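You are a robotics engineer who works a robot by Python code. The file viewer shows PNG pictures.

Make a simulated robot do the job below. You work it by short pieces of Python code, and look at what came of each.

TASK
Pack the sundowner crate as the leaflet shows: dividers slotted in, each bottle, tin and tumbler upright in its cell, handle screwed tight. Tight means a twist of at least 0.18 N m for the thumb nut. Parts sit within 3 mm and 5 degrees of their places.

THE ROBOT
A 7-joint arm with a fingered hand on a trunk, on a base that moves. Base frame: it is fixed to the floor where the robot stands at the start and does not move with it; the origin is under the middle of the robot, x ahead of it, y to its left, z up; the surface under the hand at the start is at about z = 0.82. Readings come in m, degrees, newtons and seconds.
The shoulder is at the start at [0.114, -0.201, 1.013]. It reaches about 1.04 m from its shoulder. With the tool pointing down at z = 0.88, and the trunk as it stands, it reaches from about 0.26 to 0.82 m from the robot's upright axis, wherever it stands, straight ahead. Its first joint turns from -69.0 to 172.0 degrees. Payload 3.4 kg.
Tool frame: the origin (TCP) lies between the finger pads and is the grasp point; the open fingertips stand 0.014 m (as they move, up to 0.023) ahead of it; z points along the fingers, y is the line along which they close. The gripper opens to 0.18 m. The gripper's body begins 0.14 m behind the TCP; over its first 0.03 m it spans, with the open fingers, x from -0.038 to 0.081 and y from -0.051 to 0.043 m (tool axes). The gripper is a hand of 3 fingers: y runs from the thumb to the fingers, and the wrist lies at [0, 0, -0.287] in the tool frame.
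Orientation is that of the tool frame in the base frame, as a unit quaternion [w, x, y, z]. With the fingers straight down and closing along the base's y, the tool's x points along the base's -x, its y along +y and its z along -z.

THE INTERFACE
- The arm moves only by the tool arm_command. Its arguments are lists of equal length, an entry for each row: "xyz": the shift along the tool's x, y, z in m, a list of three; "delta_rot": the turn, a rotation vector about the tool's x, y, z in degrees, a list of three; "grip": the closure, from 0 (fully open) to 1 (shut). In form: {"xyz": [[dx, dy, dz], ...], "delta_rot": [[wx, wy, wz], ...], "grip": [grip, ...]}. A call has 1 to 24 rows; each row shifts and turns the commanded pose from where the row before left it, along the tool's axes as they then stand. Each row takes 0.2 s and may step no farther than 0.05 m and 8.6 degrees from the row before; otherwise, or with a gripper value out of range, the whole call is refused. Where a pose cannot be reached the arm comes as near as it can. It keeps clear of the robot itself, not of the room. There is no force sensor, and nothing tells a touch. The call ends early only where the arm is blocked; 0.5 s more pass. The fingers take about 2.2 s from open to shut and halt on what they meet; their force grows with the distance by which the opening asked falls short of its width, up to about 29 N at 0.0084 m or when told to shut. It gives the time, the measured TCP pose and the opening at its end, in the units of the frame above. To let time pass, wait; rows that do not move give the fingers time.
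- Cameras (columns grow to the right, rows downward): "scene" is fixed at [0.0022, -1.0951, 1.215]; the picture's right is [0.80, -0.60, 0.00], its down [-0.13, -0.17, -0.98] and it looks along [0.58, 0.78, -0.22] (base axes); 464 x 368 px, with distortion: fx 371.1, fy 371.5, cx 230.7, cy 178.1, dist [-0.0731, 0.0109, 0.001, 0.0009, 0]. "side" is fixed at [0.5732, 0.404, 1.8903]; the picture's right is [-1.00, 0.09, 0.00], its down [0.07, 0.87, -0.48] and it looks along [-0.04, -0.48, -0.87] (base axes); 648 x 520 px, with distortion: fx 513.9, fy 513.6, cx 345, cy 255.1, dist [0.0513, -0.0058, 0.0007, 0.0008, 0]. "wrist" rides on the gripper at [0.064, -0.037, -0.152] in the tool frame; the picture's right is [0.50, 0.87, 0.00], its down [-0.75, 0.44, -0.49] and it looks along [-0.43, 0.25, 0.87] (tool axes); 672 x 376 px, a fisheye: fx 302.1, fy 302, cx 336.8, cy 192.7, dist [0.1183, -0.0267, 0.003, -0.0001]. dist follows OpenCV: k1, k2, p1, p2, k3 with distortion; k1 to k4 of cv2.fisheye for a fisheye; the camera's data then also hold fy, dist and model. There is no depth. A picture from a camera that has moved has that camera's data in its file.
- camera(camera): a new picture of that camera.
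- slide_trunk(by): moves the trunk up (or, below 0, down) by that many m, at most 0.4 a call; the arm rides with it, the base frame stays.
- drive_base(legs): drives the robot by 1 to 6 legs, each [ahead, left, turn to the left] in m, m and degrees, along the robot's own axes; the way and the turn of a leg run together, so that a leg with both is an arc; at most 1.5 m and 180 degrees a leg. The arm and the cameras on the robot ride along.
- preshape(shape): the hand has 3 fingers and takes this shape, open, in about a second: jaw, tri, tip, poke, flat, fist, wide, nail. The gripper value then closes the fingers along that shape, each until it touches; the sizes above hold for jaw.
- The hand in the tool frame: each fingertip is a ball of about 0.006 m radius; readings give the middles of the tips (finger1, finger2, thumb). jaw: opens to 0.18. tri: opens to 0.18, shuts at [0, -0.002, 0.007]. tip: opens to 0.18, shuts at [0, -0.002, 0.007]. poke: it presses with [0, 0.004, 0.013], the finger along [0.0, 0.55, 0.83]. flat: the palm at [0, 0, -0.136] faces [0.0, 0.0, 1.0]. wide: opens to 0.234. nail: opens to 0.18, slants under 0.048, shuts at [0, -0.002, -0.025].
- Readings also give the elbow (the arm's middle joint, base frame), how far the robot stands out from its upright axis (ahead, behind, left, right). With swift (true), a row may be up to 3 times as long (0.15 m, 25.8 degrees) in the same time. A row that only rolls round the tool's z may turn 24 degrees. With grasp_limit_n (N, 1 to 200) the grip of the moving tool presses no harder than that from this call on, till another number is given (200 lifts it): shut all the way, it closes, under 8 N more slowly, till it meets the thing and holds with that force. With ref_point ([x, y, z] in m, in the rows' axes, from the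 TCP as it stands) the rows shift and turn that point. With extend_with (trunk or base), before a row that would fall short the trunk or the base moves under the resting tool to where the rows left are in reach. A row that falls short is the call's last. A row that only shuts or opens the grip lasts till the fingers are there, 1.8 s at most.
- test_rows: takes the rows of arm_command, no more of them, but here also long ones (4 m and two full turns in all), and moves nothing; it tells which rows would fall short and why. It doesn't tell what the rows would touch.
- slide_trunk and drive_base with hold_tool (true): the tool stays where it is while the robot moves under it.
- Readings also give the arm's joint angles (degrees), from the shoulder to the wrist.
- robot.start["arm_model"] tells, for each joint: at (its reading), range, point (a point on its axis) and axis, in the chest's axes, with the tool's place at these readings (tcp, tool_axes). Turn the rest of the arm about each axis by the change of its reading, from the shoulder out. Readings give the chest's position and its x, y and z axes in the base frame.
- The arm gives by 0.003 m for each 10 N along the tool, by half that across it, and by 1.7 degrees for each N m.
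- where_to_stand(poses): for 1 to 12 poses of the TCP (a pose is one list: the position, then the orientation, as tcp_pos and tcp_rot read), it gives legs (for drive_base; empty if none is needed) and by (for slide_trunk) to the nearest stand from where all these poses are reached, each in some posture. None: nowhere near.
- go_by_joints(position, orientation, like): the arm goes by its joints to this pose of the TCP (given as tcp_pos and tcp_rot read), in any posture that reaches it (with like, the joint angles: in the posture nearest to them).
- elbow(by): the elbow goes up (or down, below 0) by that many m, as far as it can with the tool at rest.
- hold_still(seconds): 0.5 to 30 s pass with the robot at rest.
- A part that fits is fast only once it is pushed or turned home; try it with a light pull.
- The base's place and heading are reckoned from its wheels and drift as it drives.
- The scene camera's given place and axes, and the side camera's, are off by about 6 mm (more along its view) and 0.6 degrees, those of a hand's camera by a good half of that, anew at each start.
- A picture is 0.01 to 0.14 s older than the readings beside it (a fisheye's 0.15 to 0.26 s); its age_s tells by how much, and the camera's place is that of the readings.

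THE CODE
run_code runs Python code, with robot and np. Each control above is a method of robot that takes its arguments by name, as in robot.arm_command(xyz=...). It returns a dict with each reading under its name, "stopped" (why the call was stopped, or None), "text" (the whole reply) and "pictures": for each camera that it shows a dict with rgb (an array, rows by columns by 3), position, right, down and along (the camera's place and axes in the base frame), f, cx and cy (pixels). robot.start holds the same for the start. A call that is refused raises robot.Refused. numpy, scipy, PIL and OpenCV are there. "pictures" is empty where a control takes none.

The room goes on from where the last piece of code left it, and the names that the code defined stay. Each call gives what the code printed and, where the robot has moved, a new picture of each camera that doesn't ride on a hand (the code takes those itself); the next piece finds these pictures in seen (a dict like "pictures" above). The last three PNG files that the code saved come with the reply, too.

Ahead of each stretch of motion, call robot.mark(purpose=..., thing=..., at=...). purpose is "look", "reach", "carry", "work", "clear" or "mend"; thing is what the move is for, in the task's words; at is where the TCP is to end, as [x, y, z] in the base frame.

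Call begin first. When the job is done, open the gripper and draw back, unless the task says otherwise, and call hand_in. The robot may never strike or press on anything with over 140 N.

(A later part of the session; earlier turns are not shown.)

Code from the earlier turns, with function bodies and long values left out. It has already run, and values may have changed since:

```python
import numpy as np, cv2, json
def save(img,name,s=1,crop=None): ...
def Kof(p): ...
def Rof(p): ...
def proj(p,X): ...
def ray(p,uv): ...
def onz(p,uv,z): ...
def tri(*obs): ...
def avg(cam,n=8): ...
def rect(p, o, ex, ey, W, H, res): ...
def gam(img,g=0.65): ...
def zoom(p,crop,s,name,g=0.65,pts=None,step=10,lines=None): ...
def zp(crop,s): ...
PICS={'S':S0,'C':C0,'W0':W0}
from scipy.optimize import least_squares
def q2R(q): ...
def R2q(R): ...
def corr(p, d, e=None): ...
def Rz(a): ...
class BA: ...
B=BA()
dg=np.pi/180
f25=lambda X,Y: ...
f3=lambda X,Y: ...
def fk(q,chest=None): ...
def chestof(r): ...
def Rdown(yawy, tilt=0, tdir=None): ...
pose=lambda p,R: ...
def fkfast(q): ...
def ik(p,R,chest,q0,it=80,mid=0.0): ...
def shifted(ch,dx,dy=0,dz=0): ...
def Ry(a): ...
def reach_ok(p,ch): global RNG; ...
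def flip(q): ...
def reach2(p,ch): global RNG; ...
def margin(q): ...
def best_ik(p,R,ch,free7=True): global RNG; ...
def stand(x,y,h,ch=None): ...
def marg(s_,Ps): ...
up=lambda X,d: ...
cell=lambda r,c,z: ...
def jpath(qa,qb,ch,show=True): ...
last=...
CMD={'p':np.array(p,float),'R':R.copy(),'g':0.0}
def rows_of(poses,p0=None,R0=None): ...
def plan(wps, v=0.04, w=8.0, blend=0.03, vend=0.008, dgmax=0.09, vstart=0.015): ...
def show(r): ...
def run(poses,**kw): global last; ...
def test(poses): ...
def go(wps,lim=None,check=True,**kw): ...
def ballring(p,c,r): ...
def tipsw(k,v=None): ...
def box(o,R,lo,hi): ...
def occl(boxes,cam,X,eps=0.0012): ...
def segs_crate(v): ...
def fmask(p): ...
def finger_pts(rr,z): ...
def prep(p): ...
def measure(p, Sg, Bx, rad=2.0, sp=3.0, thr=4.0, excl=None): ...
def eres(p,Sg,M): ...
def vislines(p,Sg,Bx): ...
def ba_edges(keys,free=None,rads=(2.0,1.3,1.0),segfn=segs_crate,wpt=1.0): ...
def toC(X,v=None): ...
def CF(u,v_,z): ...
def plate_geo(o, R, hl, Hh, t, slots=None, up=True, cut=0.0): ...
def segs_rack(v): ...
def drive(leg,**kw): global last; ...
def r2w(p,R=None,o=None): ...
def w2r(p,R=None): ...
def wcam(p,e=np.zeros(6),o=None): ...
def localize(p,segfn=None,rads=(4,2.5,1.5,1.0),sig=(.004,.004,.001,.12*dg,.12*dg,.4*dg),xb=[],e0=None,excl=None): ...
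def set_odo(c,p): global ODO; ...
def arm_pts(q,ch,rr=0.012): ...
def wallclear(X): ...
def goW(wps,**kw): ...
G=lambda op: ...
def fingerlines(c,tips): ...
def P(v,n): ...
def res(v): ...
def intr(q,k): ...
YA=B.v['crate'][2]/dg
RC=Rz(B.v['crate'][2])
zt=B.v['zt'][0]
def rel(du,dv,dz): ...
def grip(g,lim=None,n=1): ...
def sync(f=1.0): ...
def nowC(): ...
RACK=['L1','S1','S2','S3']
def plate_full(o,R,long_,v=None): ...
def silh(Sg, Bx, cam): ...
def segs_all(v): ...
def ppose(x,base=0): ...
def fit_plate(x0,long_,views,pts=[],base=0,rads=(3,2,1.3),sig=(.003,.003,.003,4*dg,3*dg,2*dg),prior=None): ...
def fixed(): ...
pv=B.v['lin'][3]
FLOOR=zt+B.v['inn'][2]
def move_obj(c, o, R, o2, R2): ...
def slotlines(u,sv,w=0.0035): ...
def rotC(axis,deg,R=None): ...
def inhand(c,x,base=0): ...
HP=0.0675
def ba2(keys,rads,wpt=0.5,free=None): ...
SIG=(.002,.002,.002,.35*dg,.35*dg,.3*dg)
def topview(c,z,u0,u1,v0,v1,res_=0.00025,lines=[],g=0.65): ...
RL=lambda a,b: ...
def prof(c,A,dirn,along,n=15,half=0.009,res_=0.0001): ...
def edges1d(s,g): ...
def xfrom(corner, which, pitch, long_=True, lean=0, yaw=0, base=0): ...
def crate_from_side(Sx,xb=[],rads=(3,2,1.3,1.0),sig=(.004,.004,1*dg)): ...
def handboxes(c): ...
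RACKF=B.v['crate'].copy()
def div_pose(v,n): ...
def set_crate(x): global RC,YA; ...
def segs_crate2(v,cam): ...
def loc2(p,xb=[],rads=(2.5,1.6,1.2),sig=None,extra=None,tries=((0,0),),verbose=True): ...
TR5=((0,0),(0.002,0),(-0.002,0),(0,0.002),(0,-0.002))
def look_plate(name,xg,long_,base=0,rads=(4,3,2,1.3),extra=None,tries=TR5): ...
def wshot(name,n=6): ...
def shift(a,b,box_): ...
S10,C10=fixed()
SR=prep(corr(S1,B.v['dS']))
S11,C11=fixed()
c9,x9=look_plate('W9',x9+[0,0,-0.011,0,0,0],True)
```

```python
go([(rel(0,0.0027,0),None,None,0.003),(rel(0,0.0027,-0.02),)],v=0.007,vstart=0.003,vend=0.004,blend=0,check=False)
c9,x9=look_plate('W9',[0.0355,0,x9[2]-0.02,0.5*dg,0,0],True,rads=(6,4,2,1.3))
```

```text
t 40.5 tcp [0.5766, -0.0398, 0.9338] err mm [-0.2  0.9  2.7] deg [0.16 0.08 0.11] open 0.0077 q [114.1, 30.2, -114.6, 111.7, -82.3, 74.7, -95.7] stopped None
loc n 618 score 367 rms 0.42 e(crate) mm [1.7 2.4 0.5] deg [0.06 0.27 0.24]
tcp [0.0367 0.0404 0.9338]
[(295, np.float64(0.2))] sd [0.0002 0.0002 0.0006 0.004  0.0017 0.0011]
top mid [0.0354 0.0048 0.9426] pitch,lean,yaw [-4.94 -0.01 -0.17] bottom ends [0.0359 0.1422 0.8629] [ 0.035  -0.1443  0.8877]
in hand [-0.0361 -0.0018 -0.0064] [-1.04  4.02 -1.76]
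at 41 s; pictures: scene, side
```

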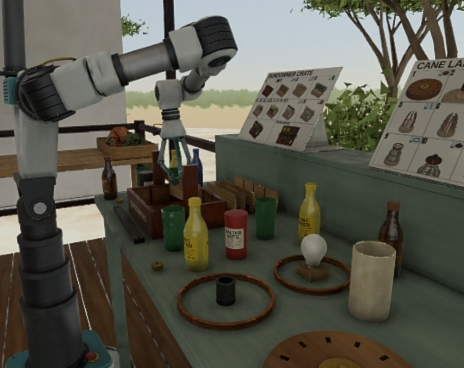

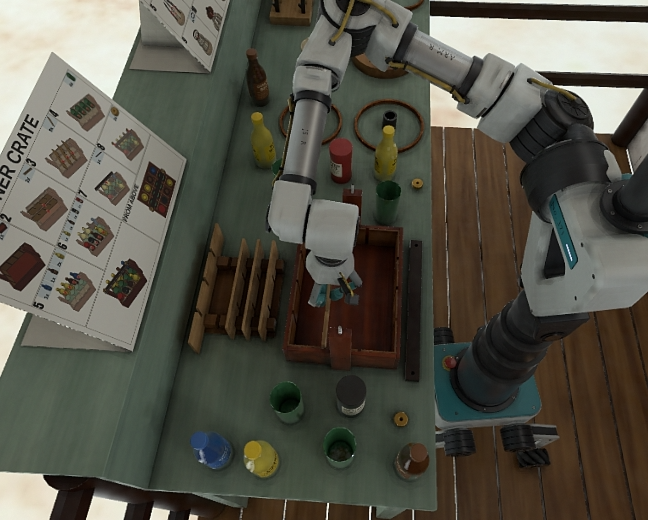

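```python
robot.mark(purpose='mend',thing='long divider',at=[float(a) for a in CF(0.037,0.04,0.934)])
grip(G(0.021));print(last['fingertips'])
S12,C12=fixed()
for nm,bx in[('crate LB',(280,335,312,372)),('crate LF',(365,340,403,376)),('crate RF',(375,222,405,250))]:print(nm,shift(S11,S12,bx))
Wn=wshot('W10');zoom(Wn,(120,0,540,376),3.2,'a.png',step=50);
```

```text
t 41.9 tcp [0.5775, -0.0422, 0.9295] err mm [ 0.7 -1.5 -1.6] deg [0.07 0.   0.11] open 0.0203 q [113.9, 30.1, -114.8, 111.6, -82.5, 74.6, -95.7] stopped None
[[0.0148, 0.0074, 0.0063], [-0.0149, 0.0084, 0.0073], [-0.0005, -0.0171, 0.0069]]
crate LB (array([ 0.17, -1.05]), 0.979)
crate LF (array([-0.05, -0.98]), 0.98)
crate RF (array([ 0.12, -0.48]), 0.988)
at 42 s; pictures: scene, side, a.png
```

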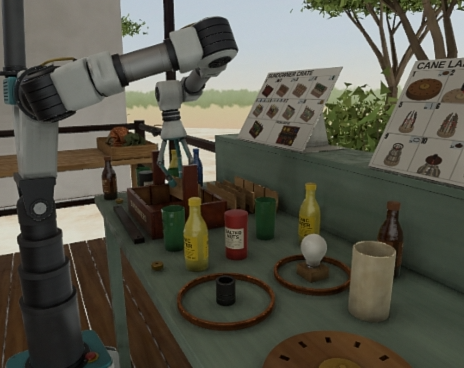

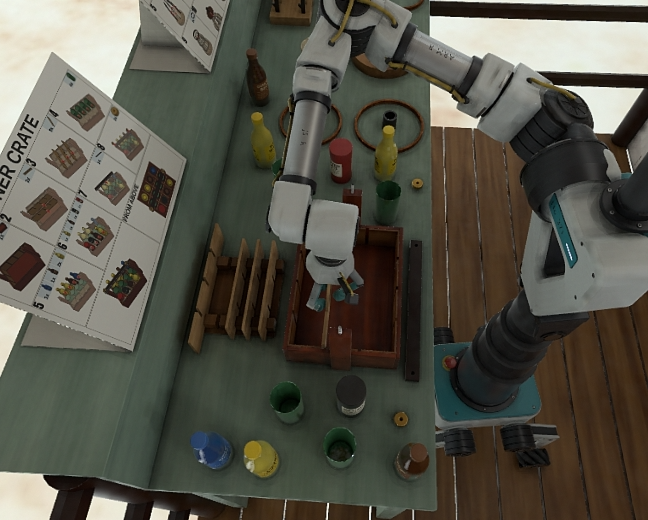

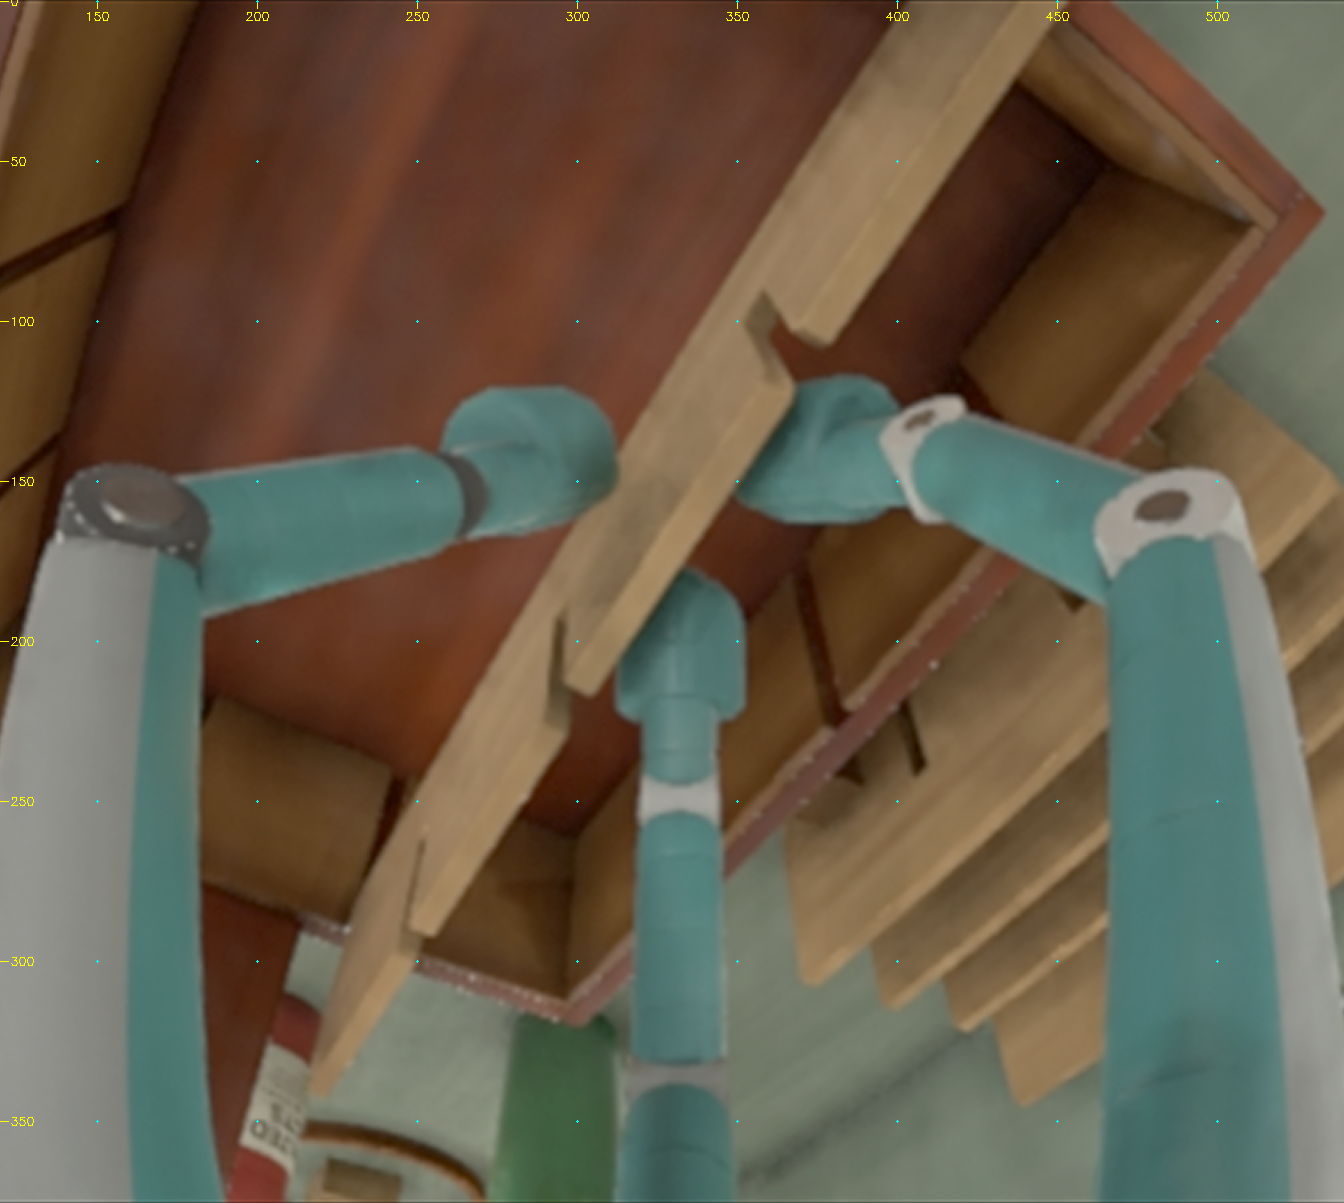

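```python
def upd_crate(c,f=1.0):
    # shift the crate model so that the hand's pose error of a located picture vanishes in x, y
    x=B.v['crate'].copy();x[:2]-=f*c['e'][:2];set_crate(x)
x=B.v['crate'].copy();x[:2]+=(RC@[-0.0003,-0.0018,0])[:2];set_crate(x)
c10,x10=look_plate('W10',x9,True,rads=(4,3,2,1.3))
h=nowC();print(h)
uP=0.0355+0.0015
goW([(CF(h[0],h[1]-0.005,0.965),None,None,0.015),(CF(uP,-0.03,0.985),Rdown(YA),None,0.025),(CF(uP,-0.10,0.985),None,1.0,0.025),(CF(uP,-0.10,0.968),None,None,0.01),(CF(uP,-0.10,0.945),None,None,0.006)],vstart=0.008,vend=0.005,blend=0.012,dgmax=0.05,lim=200)
print(last['fingertips'])
Wn=wshot('W10');zoom(Wn,(120,0,540,376),3.2,'a.png',step=50);
```

```text
loc n 664 score 393 rms 0.4 e(crate) mm [-0.1  0.9 -1. ] deg [-0.01  0.21  0.27]
tcp [0.0367 0.0385 0.9294]
[(323, np.float64(0.2))] sd [0.0002 0.0002 0.0005 0.0039 0.0015 0.0011]
top mid [0.035  0.0051 0.942 ] pitch,lean,yaw [-5.36 -0.45 -0.23] bottom ends [0.0361 0.142  0.8614] [ 0.0349 -0.1444  0.8883]
in hand [-0.0341 -0.002  -0.0104] [-1.36  3.67 -1.86]
[0.0358 0.0392 0.9311]
t 45.2 tcp [0.5557, -0.1804, 0.9454] err mm [-0.5 -1.9  0.4] deg [0.   0.   0.23] open 0.0007 q [118.7, 56.6, -117.4, 118.5, -80.8, 78.7, -113.7] stopped None
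[[0.0029, 0.0033, 0.0072], [-0.0039, 0.0035, 0.0076], [-0.0002, -0.0021, 0.0039]]
at 45 s; pictures: scene, side, a.png
```

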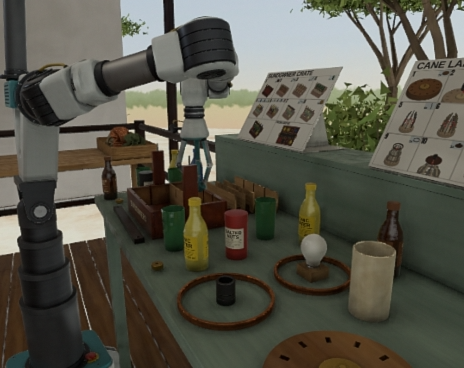

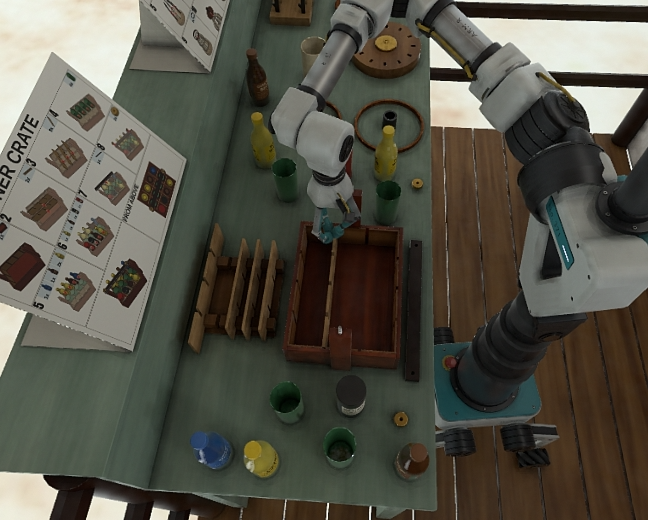

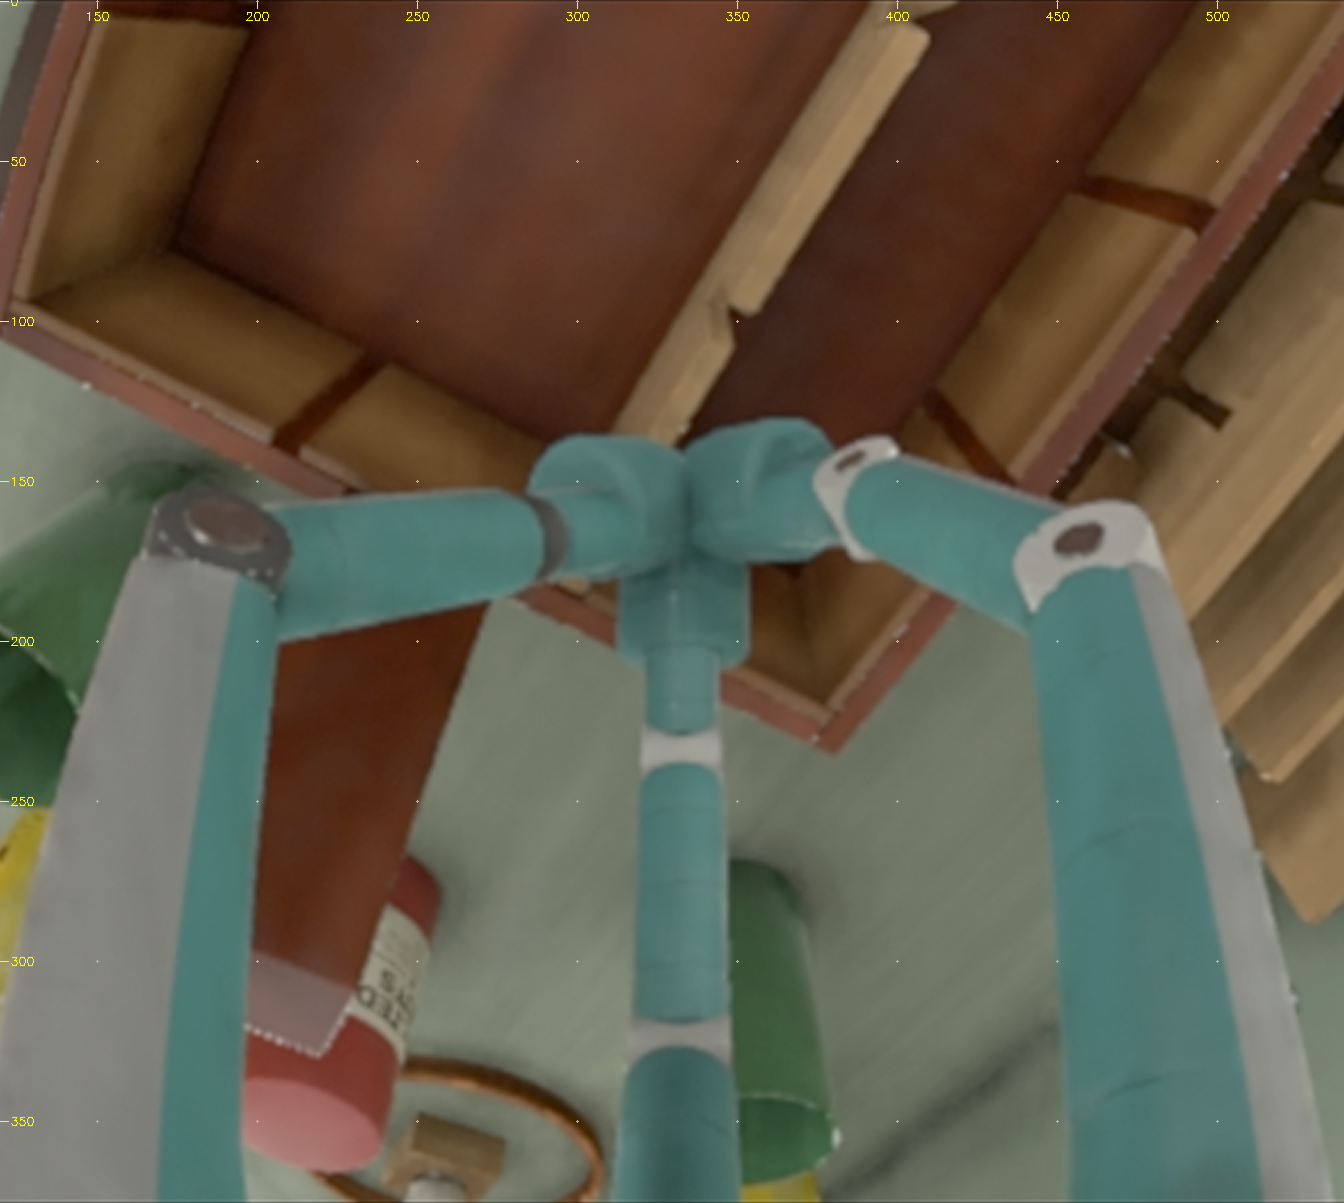

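```python
xg=np.array([0.0357,0,FLOOR+HP,0,0,0]);xb=plate_full(*ppose(xg),True)[1]
c10=loc2(PICS['W10'],[(c,R,h+0.004) for c,R,h in xb],tries=TR5)
S13,C13=fixed()
for nm,bx in[('crate LB',(280,335,312,372)),('crate LF',(365,340,403,376)),('crate RF',(375,222,405,250))]:print(nm,shift(SR,S13,bx))
xc=crate_from_side(S13,handboxes(c10)+xb,rads=(1.5,1.2,1.0))
x10=fit_plate(xg,True,[(c10,1),(S13,1)],rads=(3,2,1.3))
Sg,Bx=plate_full(*ppose(x10),True);Sc,Bc=segs_all(B.v)
zoom(S13,(275,215,415,380),7,'b.png',step=0);zoom(c10,(250,0,450,240),5,'a.png',step=0,lines=vislines(c10,Sg+Sc,Bx+Bc));zoom(C13,(120,160,230,245),9,'c.png',step=0);
```

```text
loc n 470 score 279 rms 0.37 e(crate) mm [2.3 2.1 0.7] deg [-0.26 -0.15  0.26]
crate LB (array([-0.73, -2.93]), 0.894)
crate LF (array([-0.82, -2.57]), 0.955)
crate RF (array([ 0.12, -1.33]), 0.97)
side: n 405 rms 0.33 crate shift u,v mm [-0.15 -0.47] yaw -0.29
[(147, np.float64(0.23)), (107, np.float64(0.26))] sd [0.0002 0.0003 0.0013 0.0221 0.0018 0.0027]
top mid [ 0.0363 -0.0003  0.8982] pitch,lean,yaw [-0.99  0.43 -0.28] bottom ends [0.0364 0.1423 0.8282] [ 0.0351 -0.1453  0.8332]
at 45 s; pictures: b.png, a.png, c.png
```

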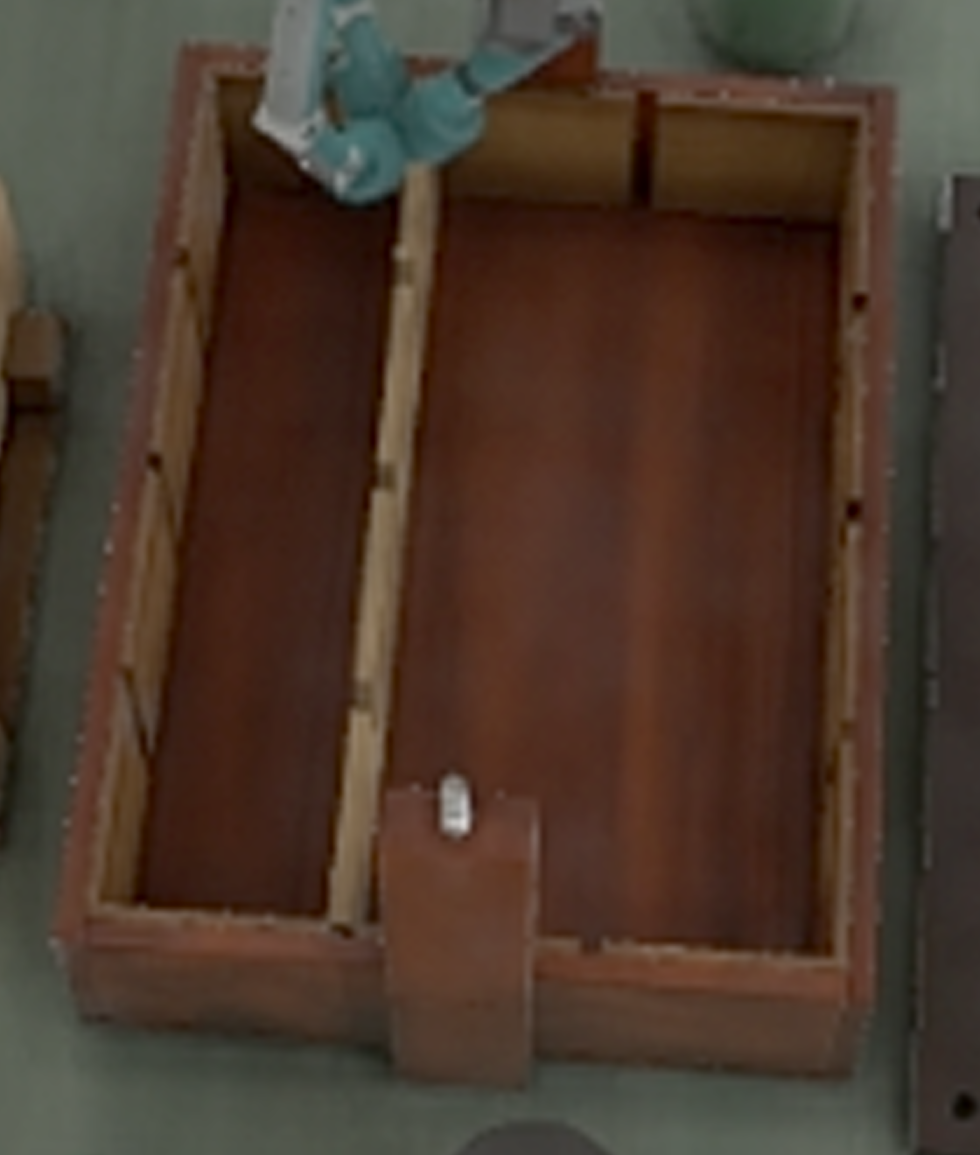

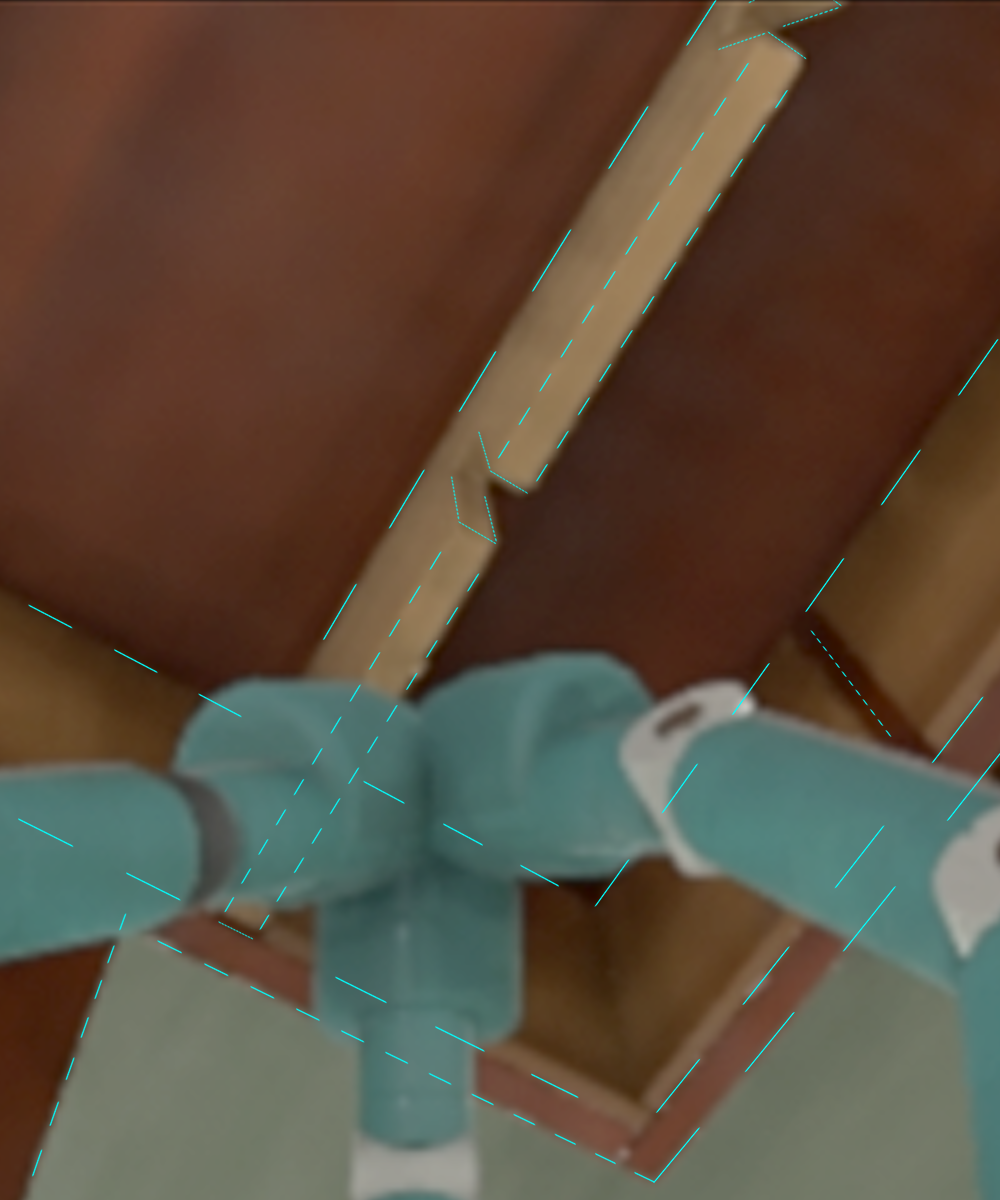

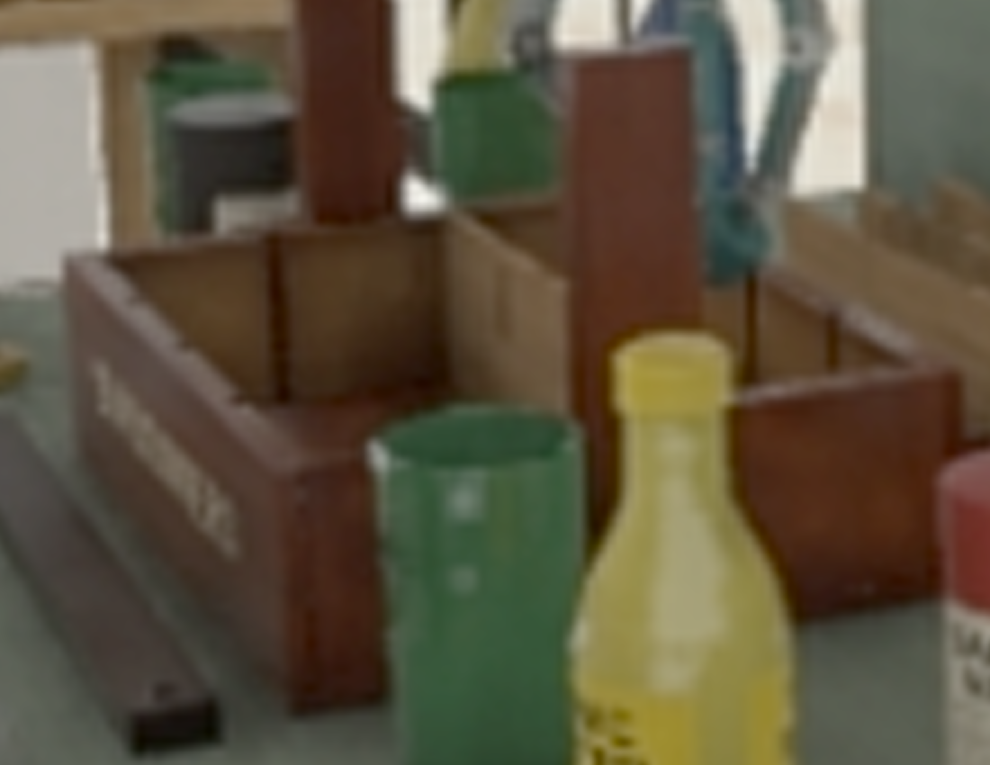

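```python
set_crate(xc)
PLX={'L2':(np.array([0.0359,0,FLOOR+HP,0,0,0]),0)}
def segs_all(v):
    Sg,Bx=segs_crate(v)
    for n in RACK: Bx=Bx+plate_full(*div_pose(v,n),n[0]=='L',v)[1]
    for n,(x,base) in PLX.items(): Bx=Bx+plate_full(*ppose(x,base),n[0]=='L',v)[1]
    return Sg,Bx
def extra_placed(cam):
    out=[]
    for n,(x,base) in PLX.items():
        s,b=plate_full(*ppose(x,base),n[0]=='L');out+=[t for t in silh(s,b,cam)]
    return out
RK=Rz(RACKF[2]);YK=RACKF[2]/dg
def KF(u,v_,z): return np.array([RACKF[0],RACKF[1],0])+RK@np.array([u,v_,z])
def toK(X): return (np.array(X,float)-[RACKF[0],RACKF[1],0])@RK
ZK=zt+B.v['pl'][4]
Rg=Rdown(YK,11,YK);mid=KF(0.3082,0.016,ZK-0.011);pg=mid-Rg@[0,-0.0042,0.007]-[0,0,0.002];print(toK(pg))
robot.mark(purpose='reach',thing='long divider',at=[float(a) for a in pg])
h=nowC()
goW([(CF(h[0]+0.01,h[1]+0.01,0.965),),(KF(0.26,0.016,0.975),Rg,G(0.021)),(pg+[0,0,0.03],None,None,0.02)],blend=0.03,w=3,dgmax=0.03);print(last['fingertips'])
def loc_rack(p,rads=(3,2,1.3),sig=None,tries=((0,0,0),(0.002,0,0),(-0.002,0,0),(0,0,0.003))):
    prep(p);sig=np.array(SIG if sig is None else sig);Bx=segs_all(B.v)[1];best=None
    for d in tries:
        e=np.r_[RK@d,0,0,0];cam=wcam(p,e)['position'];Sg=[]
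        for n in RACK:
            s,b=plate_full(*div_pose(B.v,n),n[0]=='L');Sg+=[t for t in silh(s,b,cam) if max(t[0][2],t[1][2])>ZK-0.01]
        for rad in rads:
            M=measure(wcam(p,e),Sg,Bx,rad,sp=2)
            e=least_squares(lambda x:np.r_[eres(wcam(p,x),Sg,M)/0.8,x/sig],e,x_scale=0.01,loss='soft_l1').x
        c=wcam(p,e);r=eres(c,Sg,M)/M[:,6];sc=(np.exp(-0.5*(r/0.4)**2)*M[:,6]).sum()
        if best is None or sc>best[0]:best=(sc,e,c,M,r,Sg)
    sc,e,c,M,r,Sg=best;c['e']=e;c['Sg']=Sg;c['Bx']=Bx
    print('rack loc n',len(M),'score',round(sc),'rms',(r*M[:,6]).std().round(2),'e mm',(RK.T@e[:3]*1e3).round(1),'deg',(RK.T@e[3:]/dg).round(2));return c
c=loc_rack(wshot('W11'));tp=c['tcp']+c['tips']@c['R'].T;print('tcp',toK(c['tcp']),'tips',toK(tp))
print('knuckles',[toK(L[1]) for L in fingerlines(c,c['tips'])])
zoom(c,(150,0,520,376),3.5,'a.png',step=0,lines=vislines(c,c['Sg'],c['Bx']));
```

```text
[0.311  0.016  0.8897]
t 48.2 tcp [0.8445, -0.1006, 0.92] err mm [-0.8 -0.3  0.3] deg [0.13 0.17 0.06] open 0.0211 q [105.1, 26.1, -113.3, 66.9, -81.1, 70.7, -132.1] stopped None
[[0.0145, 0.0097, 0.0068], [-0.0148, 0.0087, 0.0061], [-0.0003, -0.0168, 0.0077]]
rack loc n 519 score 458 rms 0.23 e mm [ 0.5  0.8 -2.2] deg [-0.18  1.43  0.18]
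tcp [0.3119 0.0159 0.9174] tips [[0.3225 0.0304 0.9122]
 [0.3215 0.0011 0.9128]
 [0.2966 0.0155 0.907 ]]
knuckles [array([0.3371, 0.0703, 0.9867]), array([ 0.3342, -0.0405,  0.9867]), array([0.2382, 0.0148, 0.9699])]
at 48 s; pictures: scene, side, a.png
```

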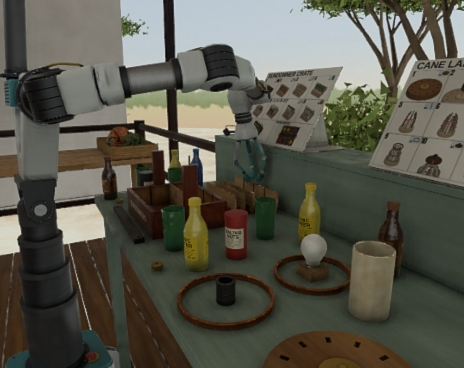

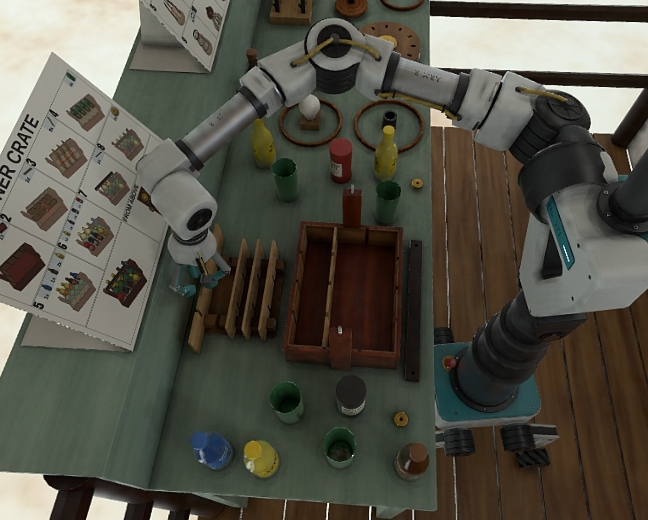

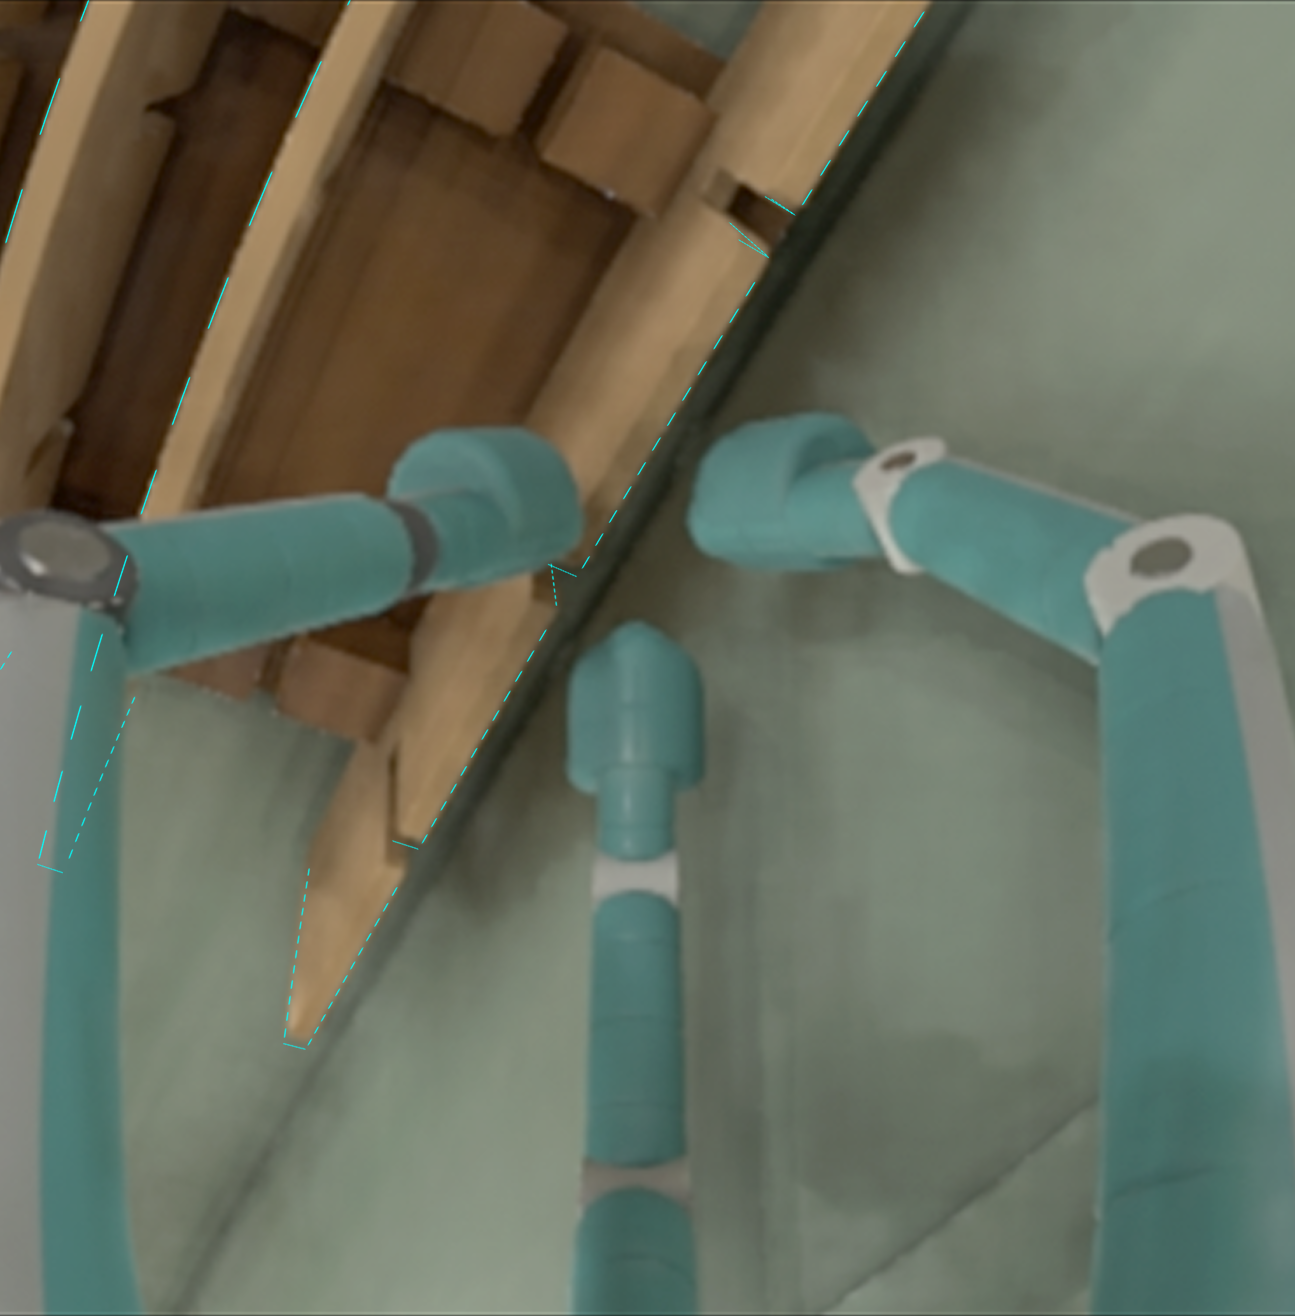

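```python
R_=w2r([0,0,0],Rdown(YK,13,YK))[1]
go([(rel(-0.0012,0,-0.006),R_),(rel(-0.0012,0,-0.029),)],v=0.012,vstart=0.008,vend=0.005,check=False)
grip(1.0,lim=12);print(last['fingertips'])
Wn=wshot('W12');zoom(Wn,(150,0,520,376),3,'a.png',step=50);
```

```text
t 49.4 tcp [0.8444, -0.1005, 0.89] err mm [ 0.3 -0.4 -0.7] deg [ 0.12  0.04 -0.04] open 0.0211 q [103.4, 26.5, -114.3, 69.3, -84.5, 66.7, -129.1] stopped None
t 50.6 tcp [0.8444, -0.1006, 0.8897] err mm [ 0.3 -0.5 -1. ] deg [ 0.2   0.12 -0.03] open 0.0063 q [103.4, 26.5, -114.3, 69.2, -84.4, 66.7, -129.1] stopped None
[[0.0053, 0.0041, 0.0076], [-0.0056, 0.0037, 0.0072], [0.0006, -0.0109, 0.0074]]
at 51 s; pictures: scene, side, a.png
```

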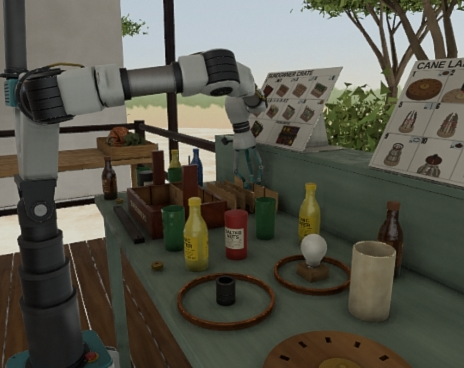

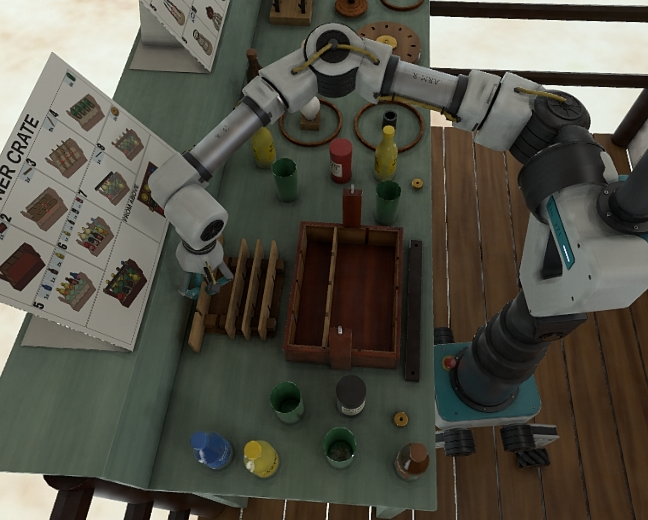

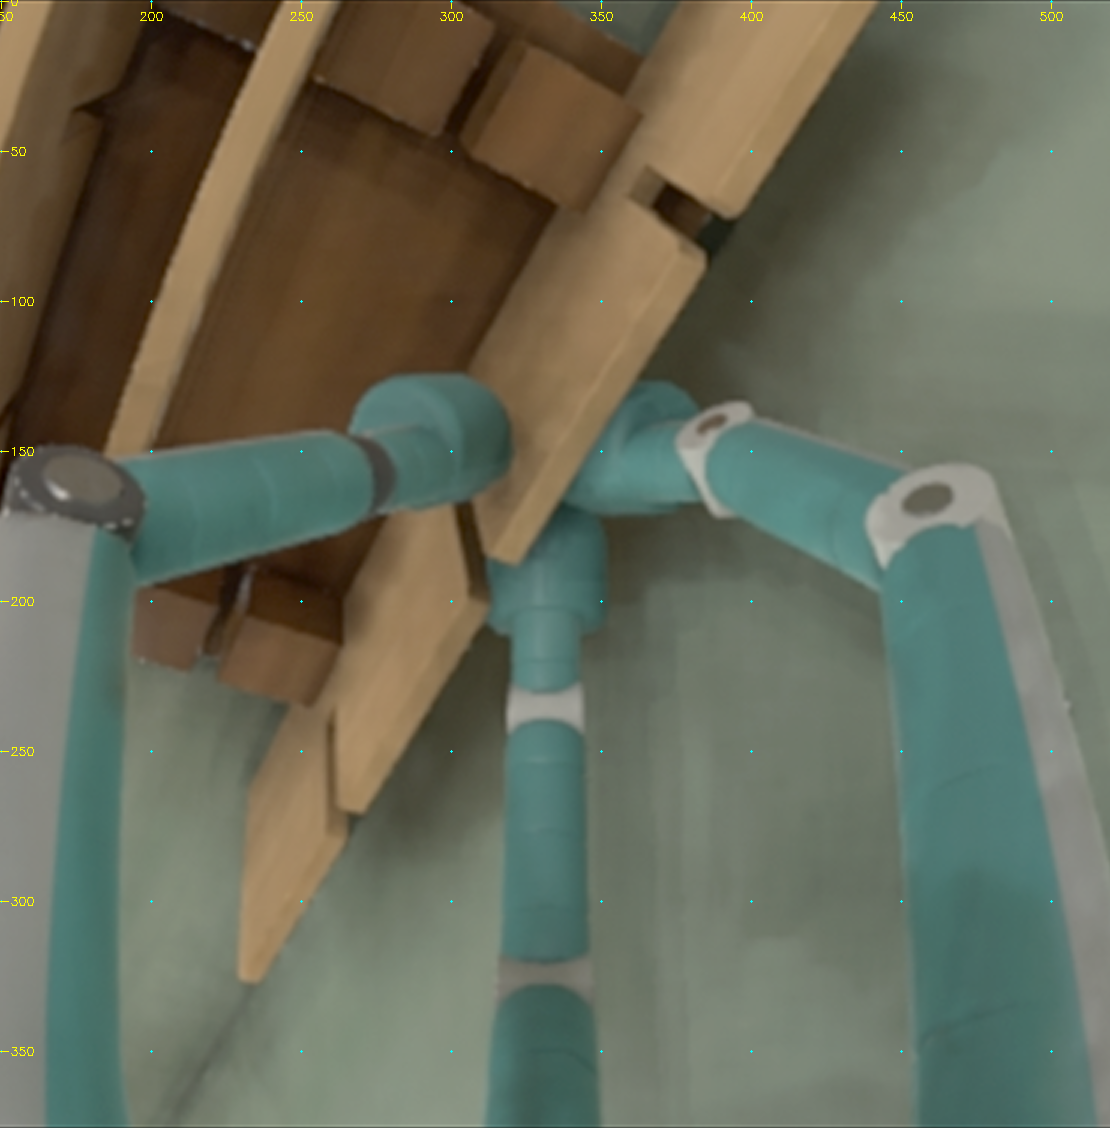

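```python
RACK=['S1','S2','S3']
robot.mark(purpose='carry',thing='long divider',at=[float(a) for a in CF(-0.034,0.016,0.96)])
k=toK(r2w(CMD['p']));R2_=Rdown(YA,10,YA)
goW([(KF(k[0],k[1],0.925),None,None,0.012),(KF(k[0]-0.008,k[1],0.99),None,None,0.03),(CF(0.07,0.018,1.118),R2_),(CF(-0.035,0.018,1.118),),(CF(-0.035,0.018,0.985),None,None,0.025)],vstart=0.008,vend=0.006,blend=0.025);print(last['fingertips'])
Wn=wshot('W13');zoom(Wn,(150,0,520,376),3,'a.png',step=50);
```

```text
t 55.4 tcp [0.5033, -0.0538, 0.9864] err mm [-0.1 -2.9  1.4] deg [-0.17  0.08  0.14] open 0.0064 q [125.3, 35.3, -111.6, 129.5, -81.0, 74.4, -81.8] stopped None
[[0.0046, 0.003, 0.0071], [-0.0034, 0.0031, 0.0067], [-0.0008, -0.0105, 0.0059]]
at 55 s; pictures: scene, side, a.png
```

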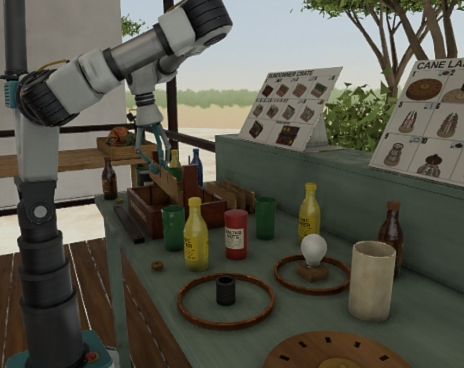

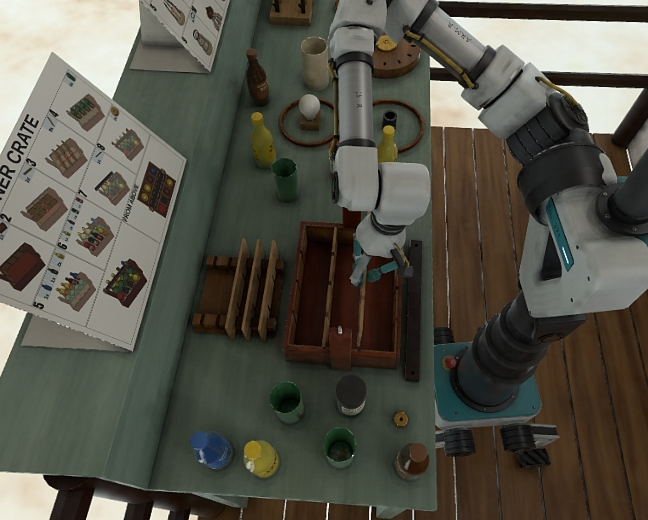

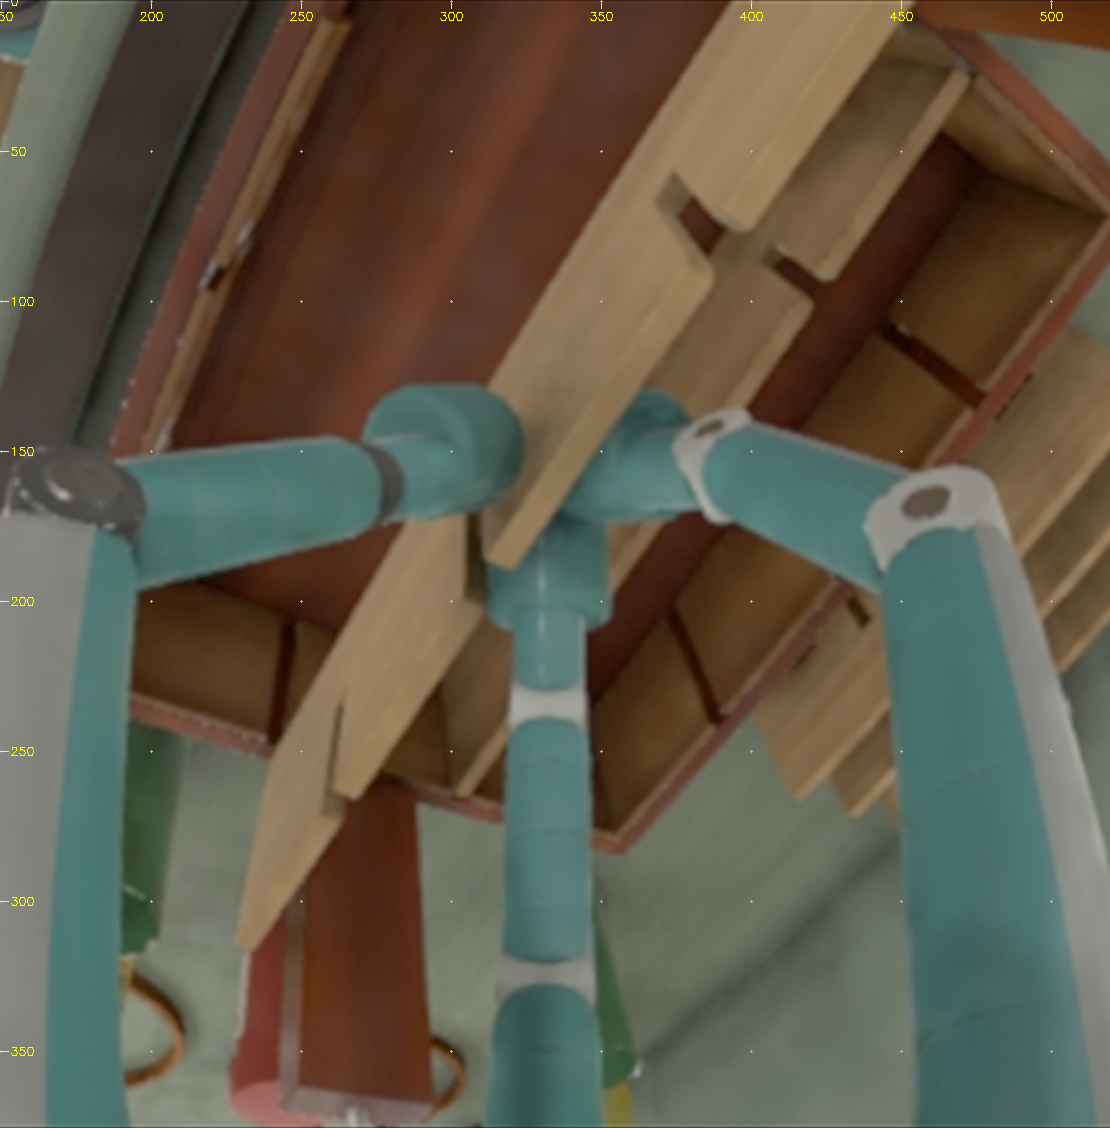

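```python
z7=zp((150,0),3);t2=B.v['pl'][3]/2;sw=B.v['sw'][0]/2;hlL=B.v['pl'][0];HP=B.v['pl'][2]=0.067
xg=np.array([-0.038,0,0.99,2*dg,0,0]);xb=plate_full(*ppose(xg),True)[1]
c=loc2(PICS['W13'],[(c_,R,h+0.006) for c_,R,h in xb],tries=TR5,extra=extra_placed);print(toC(c['tcp']))
pts=[(c,[s*t2,y,0],z7(*uv)) for y,f_,b_ in[(-hlL,(235,942),(252,951)),(-pv+sw,(335,788),(356,800)),(sw,(485,555),(515,570)),(pv+sw,(720,218),(745,232))] for s,uv in((-1,f_),(1,b_))]
x=fit_plate(xg,True,[(c,1)],pts,rads=(5,3,2,1.3));x=fit_plate(x,True,[(c,1)],rads=(2,1.3));inhand(c,x)
Sg,Bx=plate_full(*ppose(x),True);Sc,Bc=segs_all(B.v);Sx,Cx=fixed()
zoom(c,(180,0,510,340),3.5,'a.png',step=0,lines=vislines(c,Sg+Sc,Bx+Bc));zoom(Sx,(335,275,385,370),9,'b.png',step=0,lines=vislines(Sx,Sg+Sc,Bx+Bc));
```

```text
loc n 673 score 420 rms 0.35 e(crate) mm [0.7 1.3 0. ] deg [-0.03  0.06  0.07]
[-0.034   0.0171  0.9859]
[(274, np.float64(0.21))] sd [0.0002 0.0001 0.0005 0.0031 0.0017 0.0011]
top mid [-0.0362  0.0005  0.9907] pitch,lean,yaw [ 3.53 -1.82 -0.5 ] bottom ends [-0.033   0.1481  0.9327] [-0.0352 -0.1389  0.915 ]
[(277, np.float64(0.23))] sd [0.0003 0.0001 0.0007 0.0041 0.0024 0.0015]
top mid [-0.0364  0.0006  0.9911] pitch,lean,yaw [ 3.61 -1.88 -0.46] bottom ends [-0.0332  0.1483  0.9333] [-0.0352 -0.1387  0.9152]
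in hand [-0.0165 -0.0015 -0.0055] [ 3.88  7.88 -1.04]
at 55 s; pictures: a.png, b.png
```

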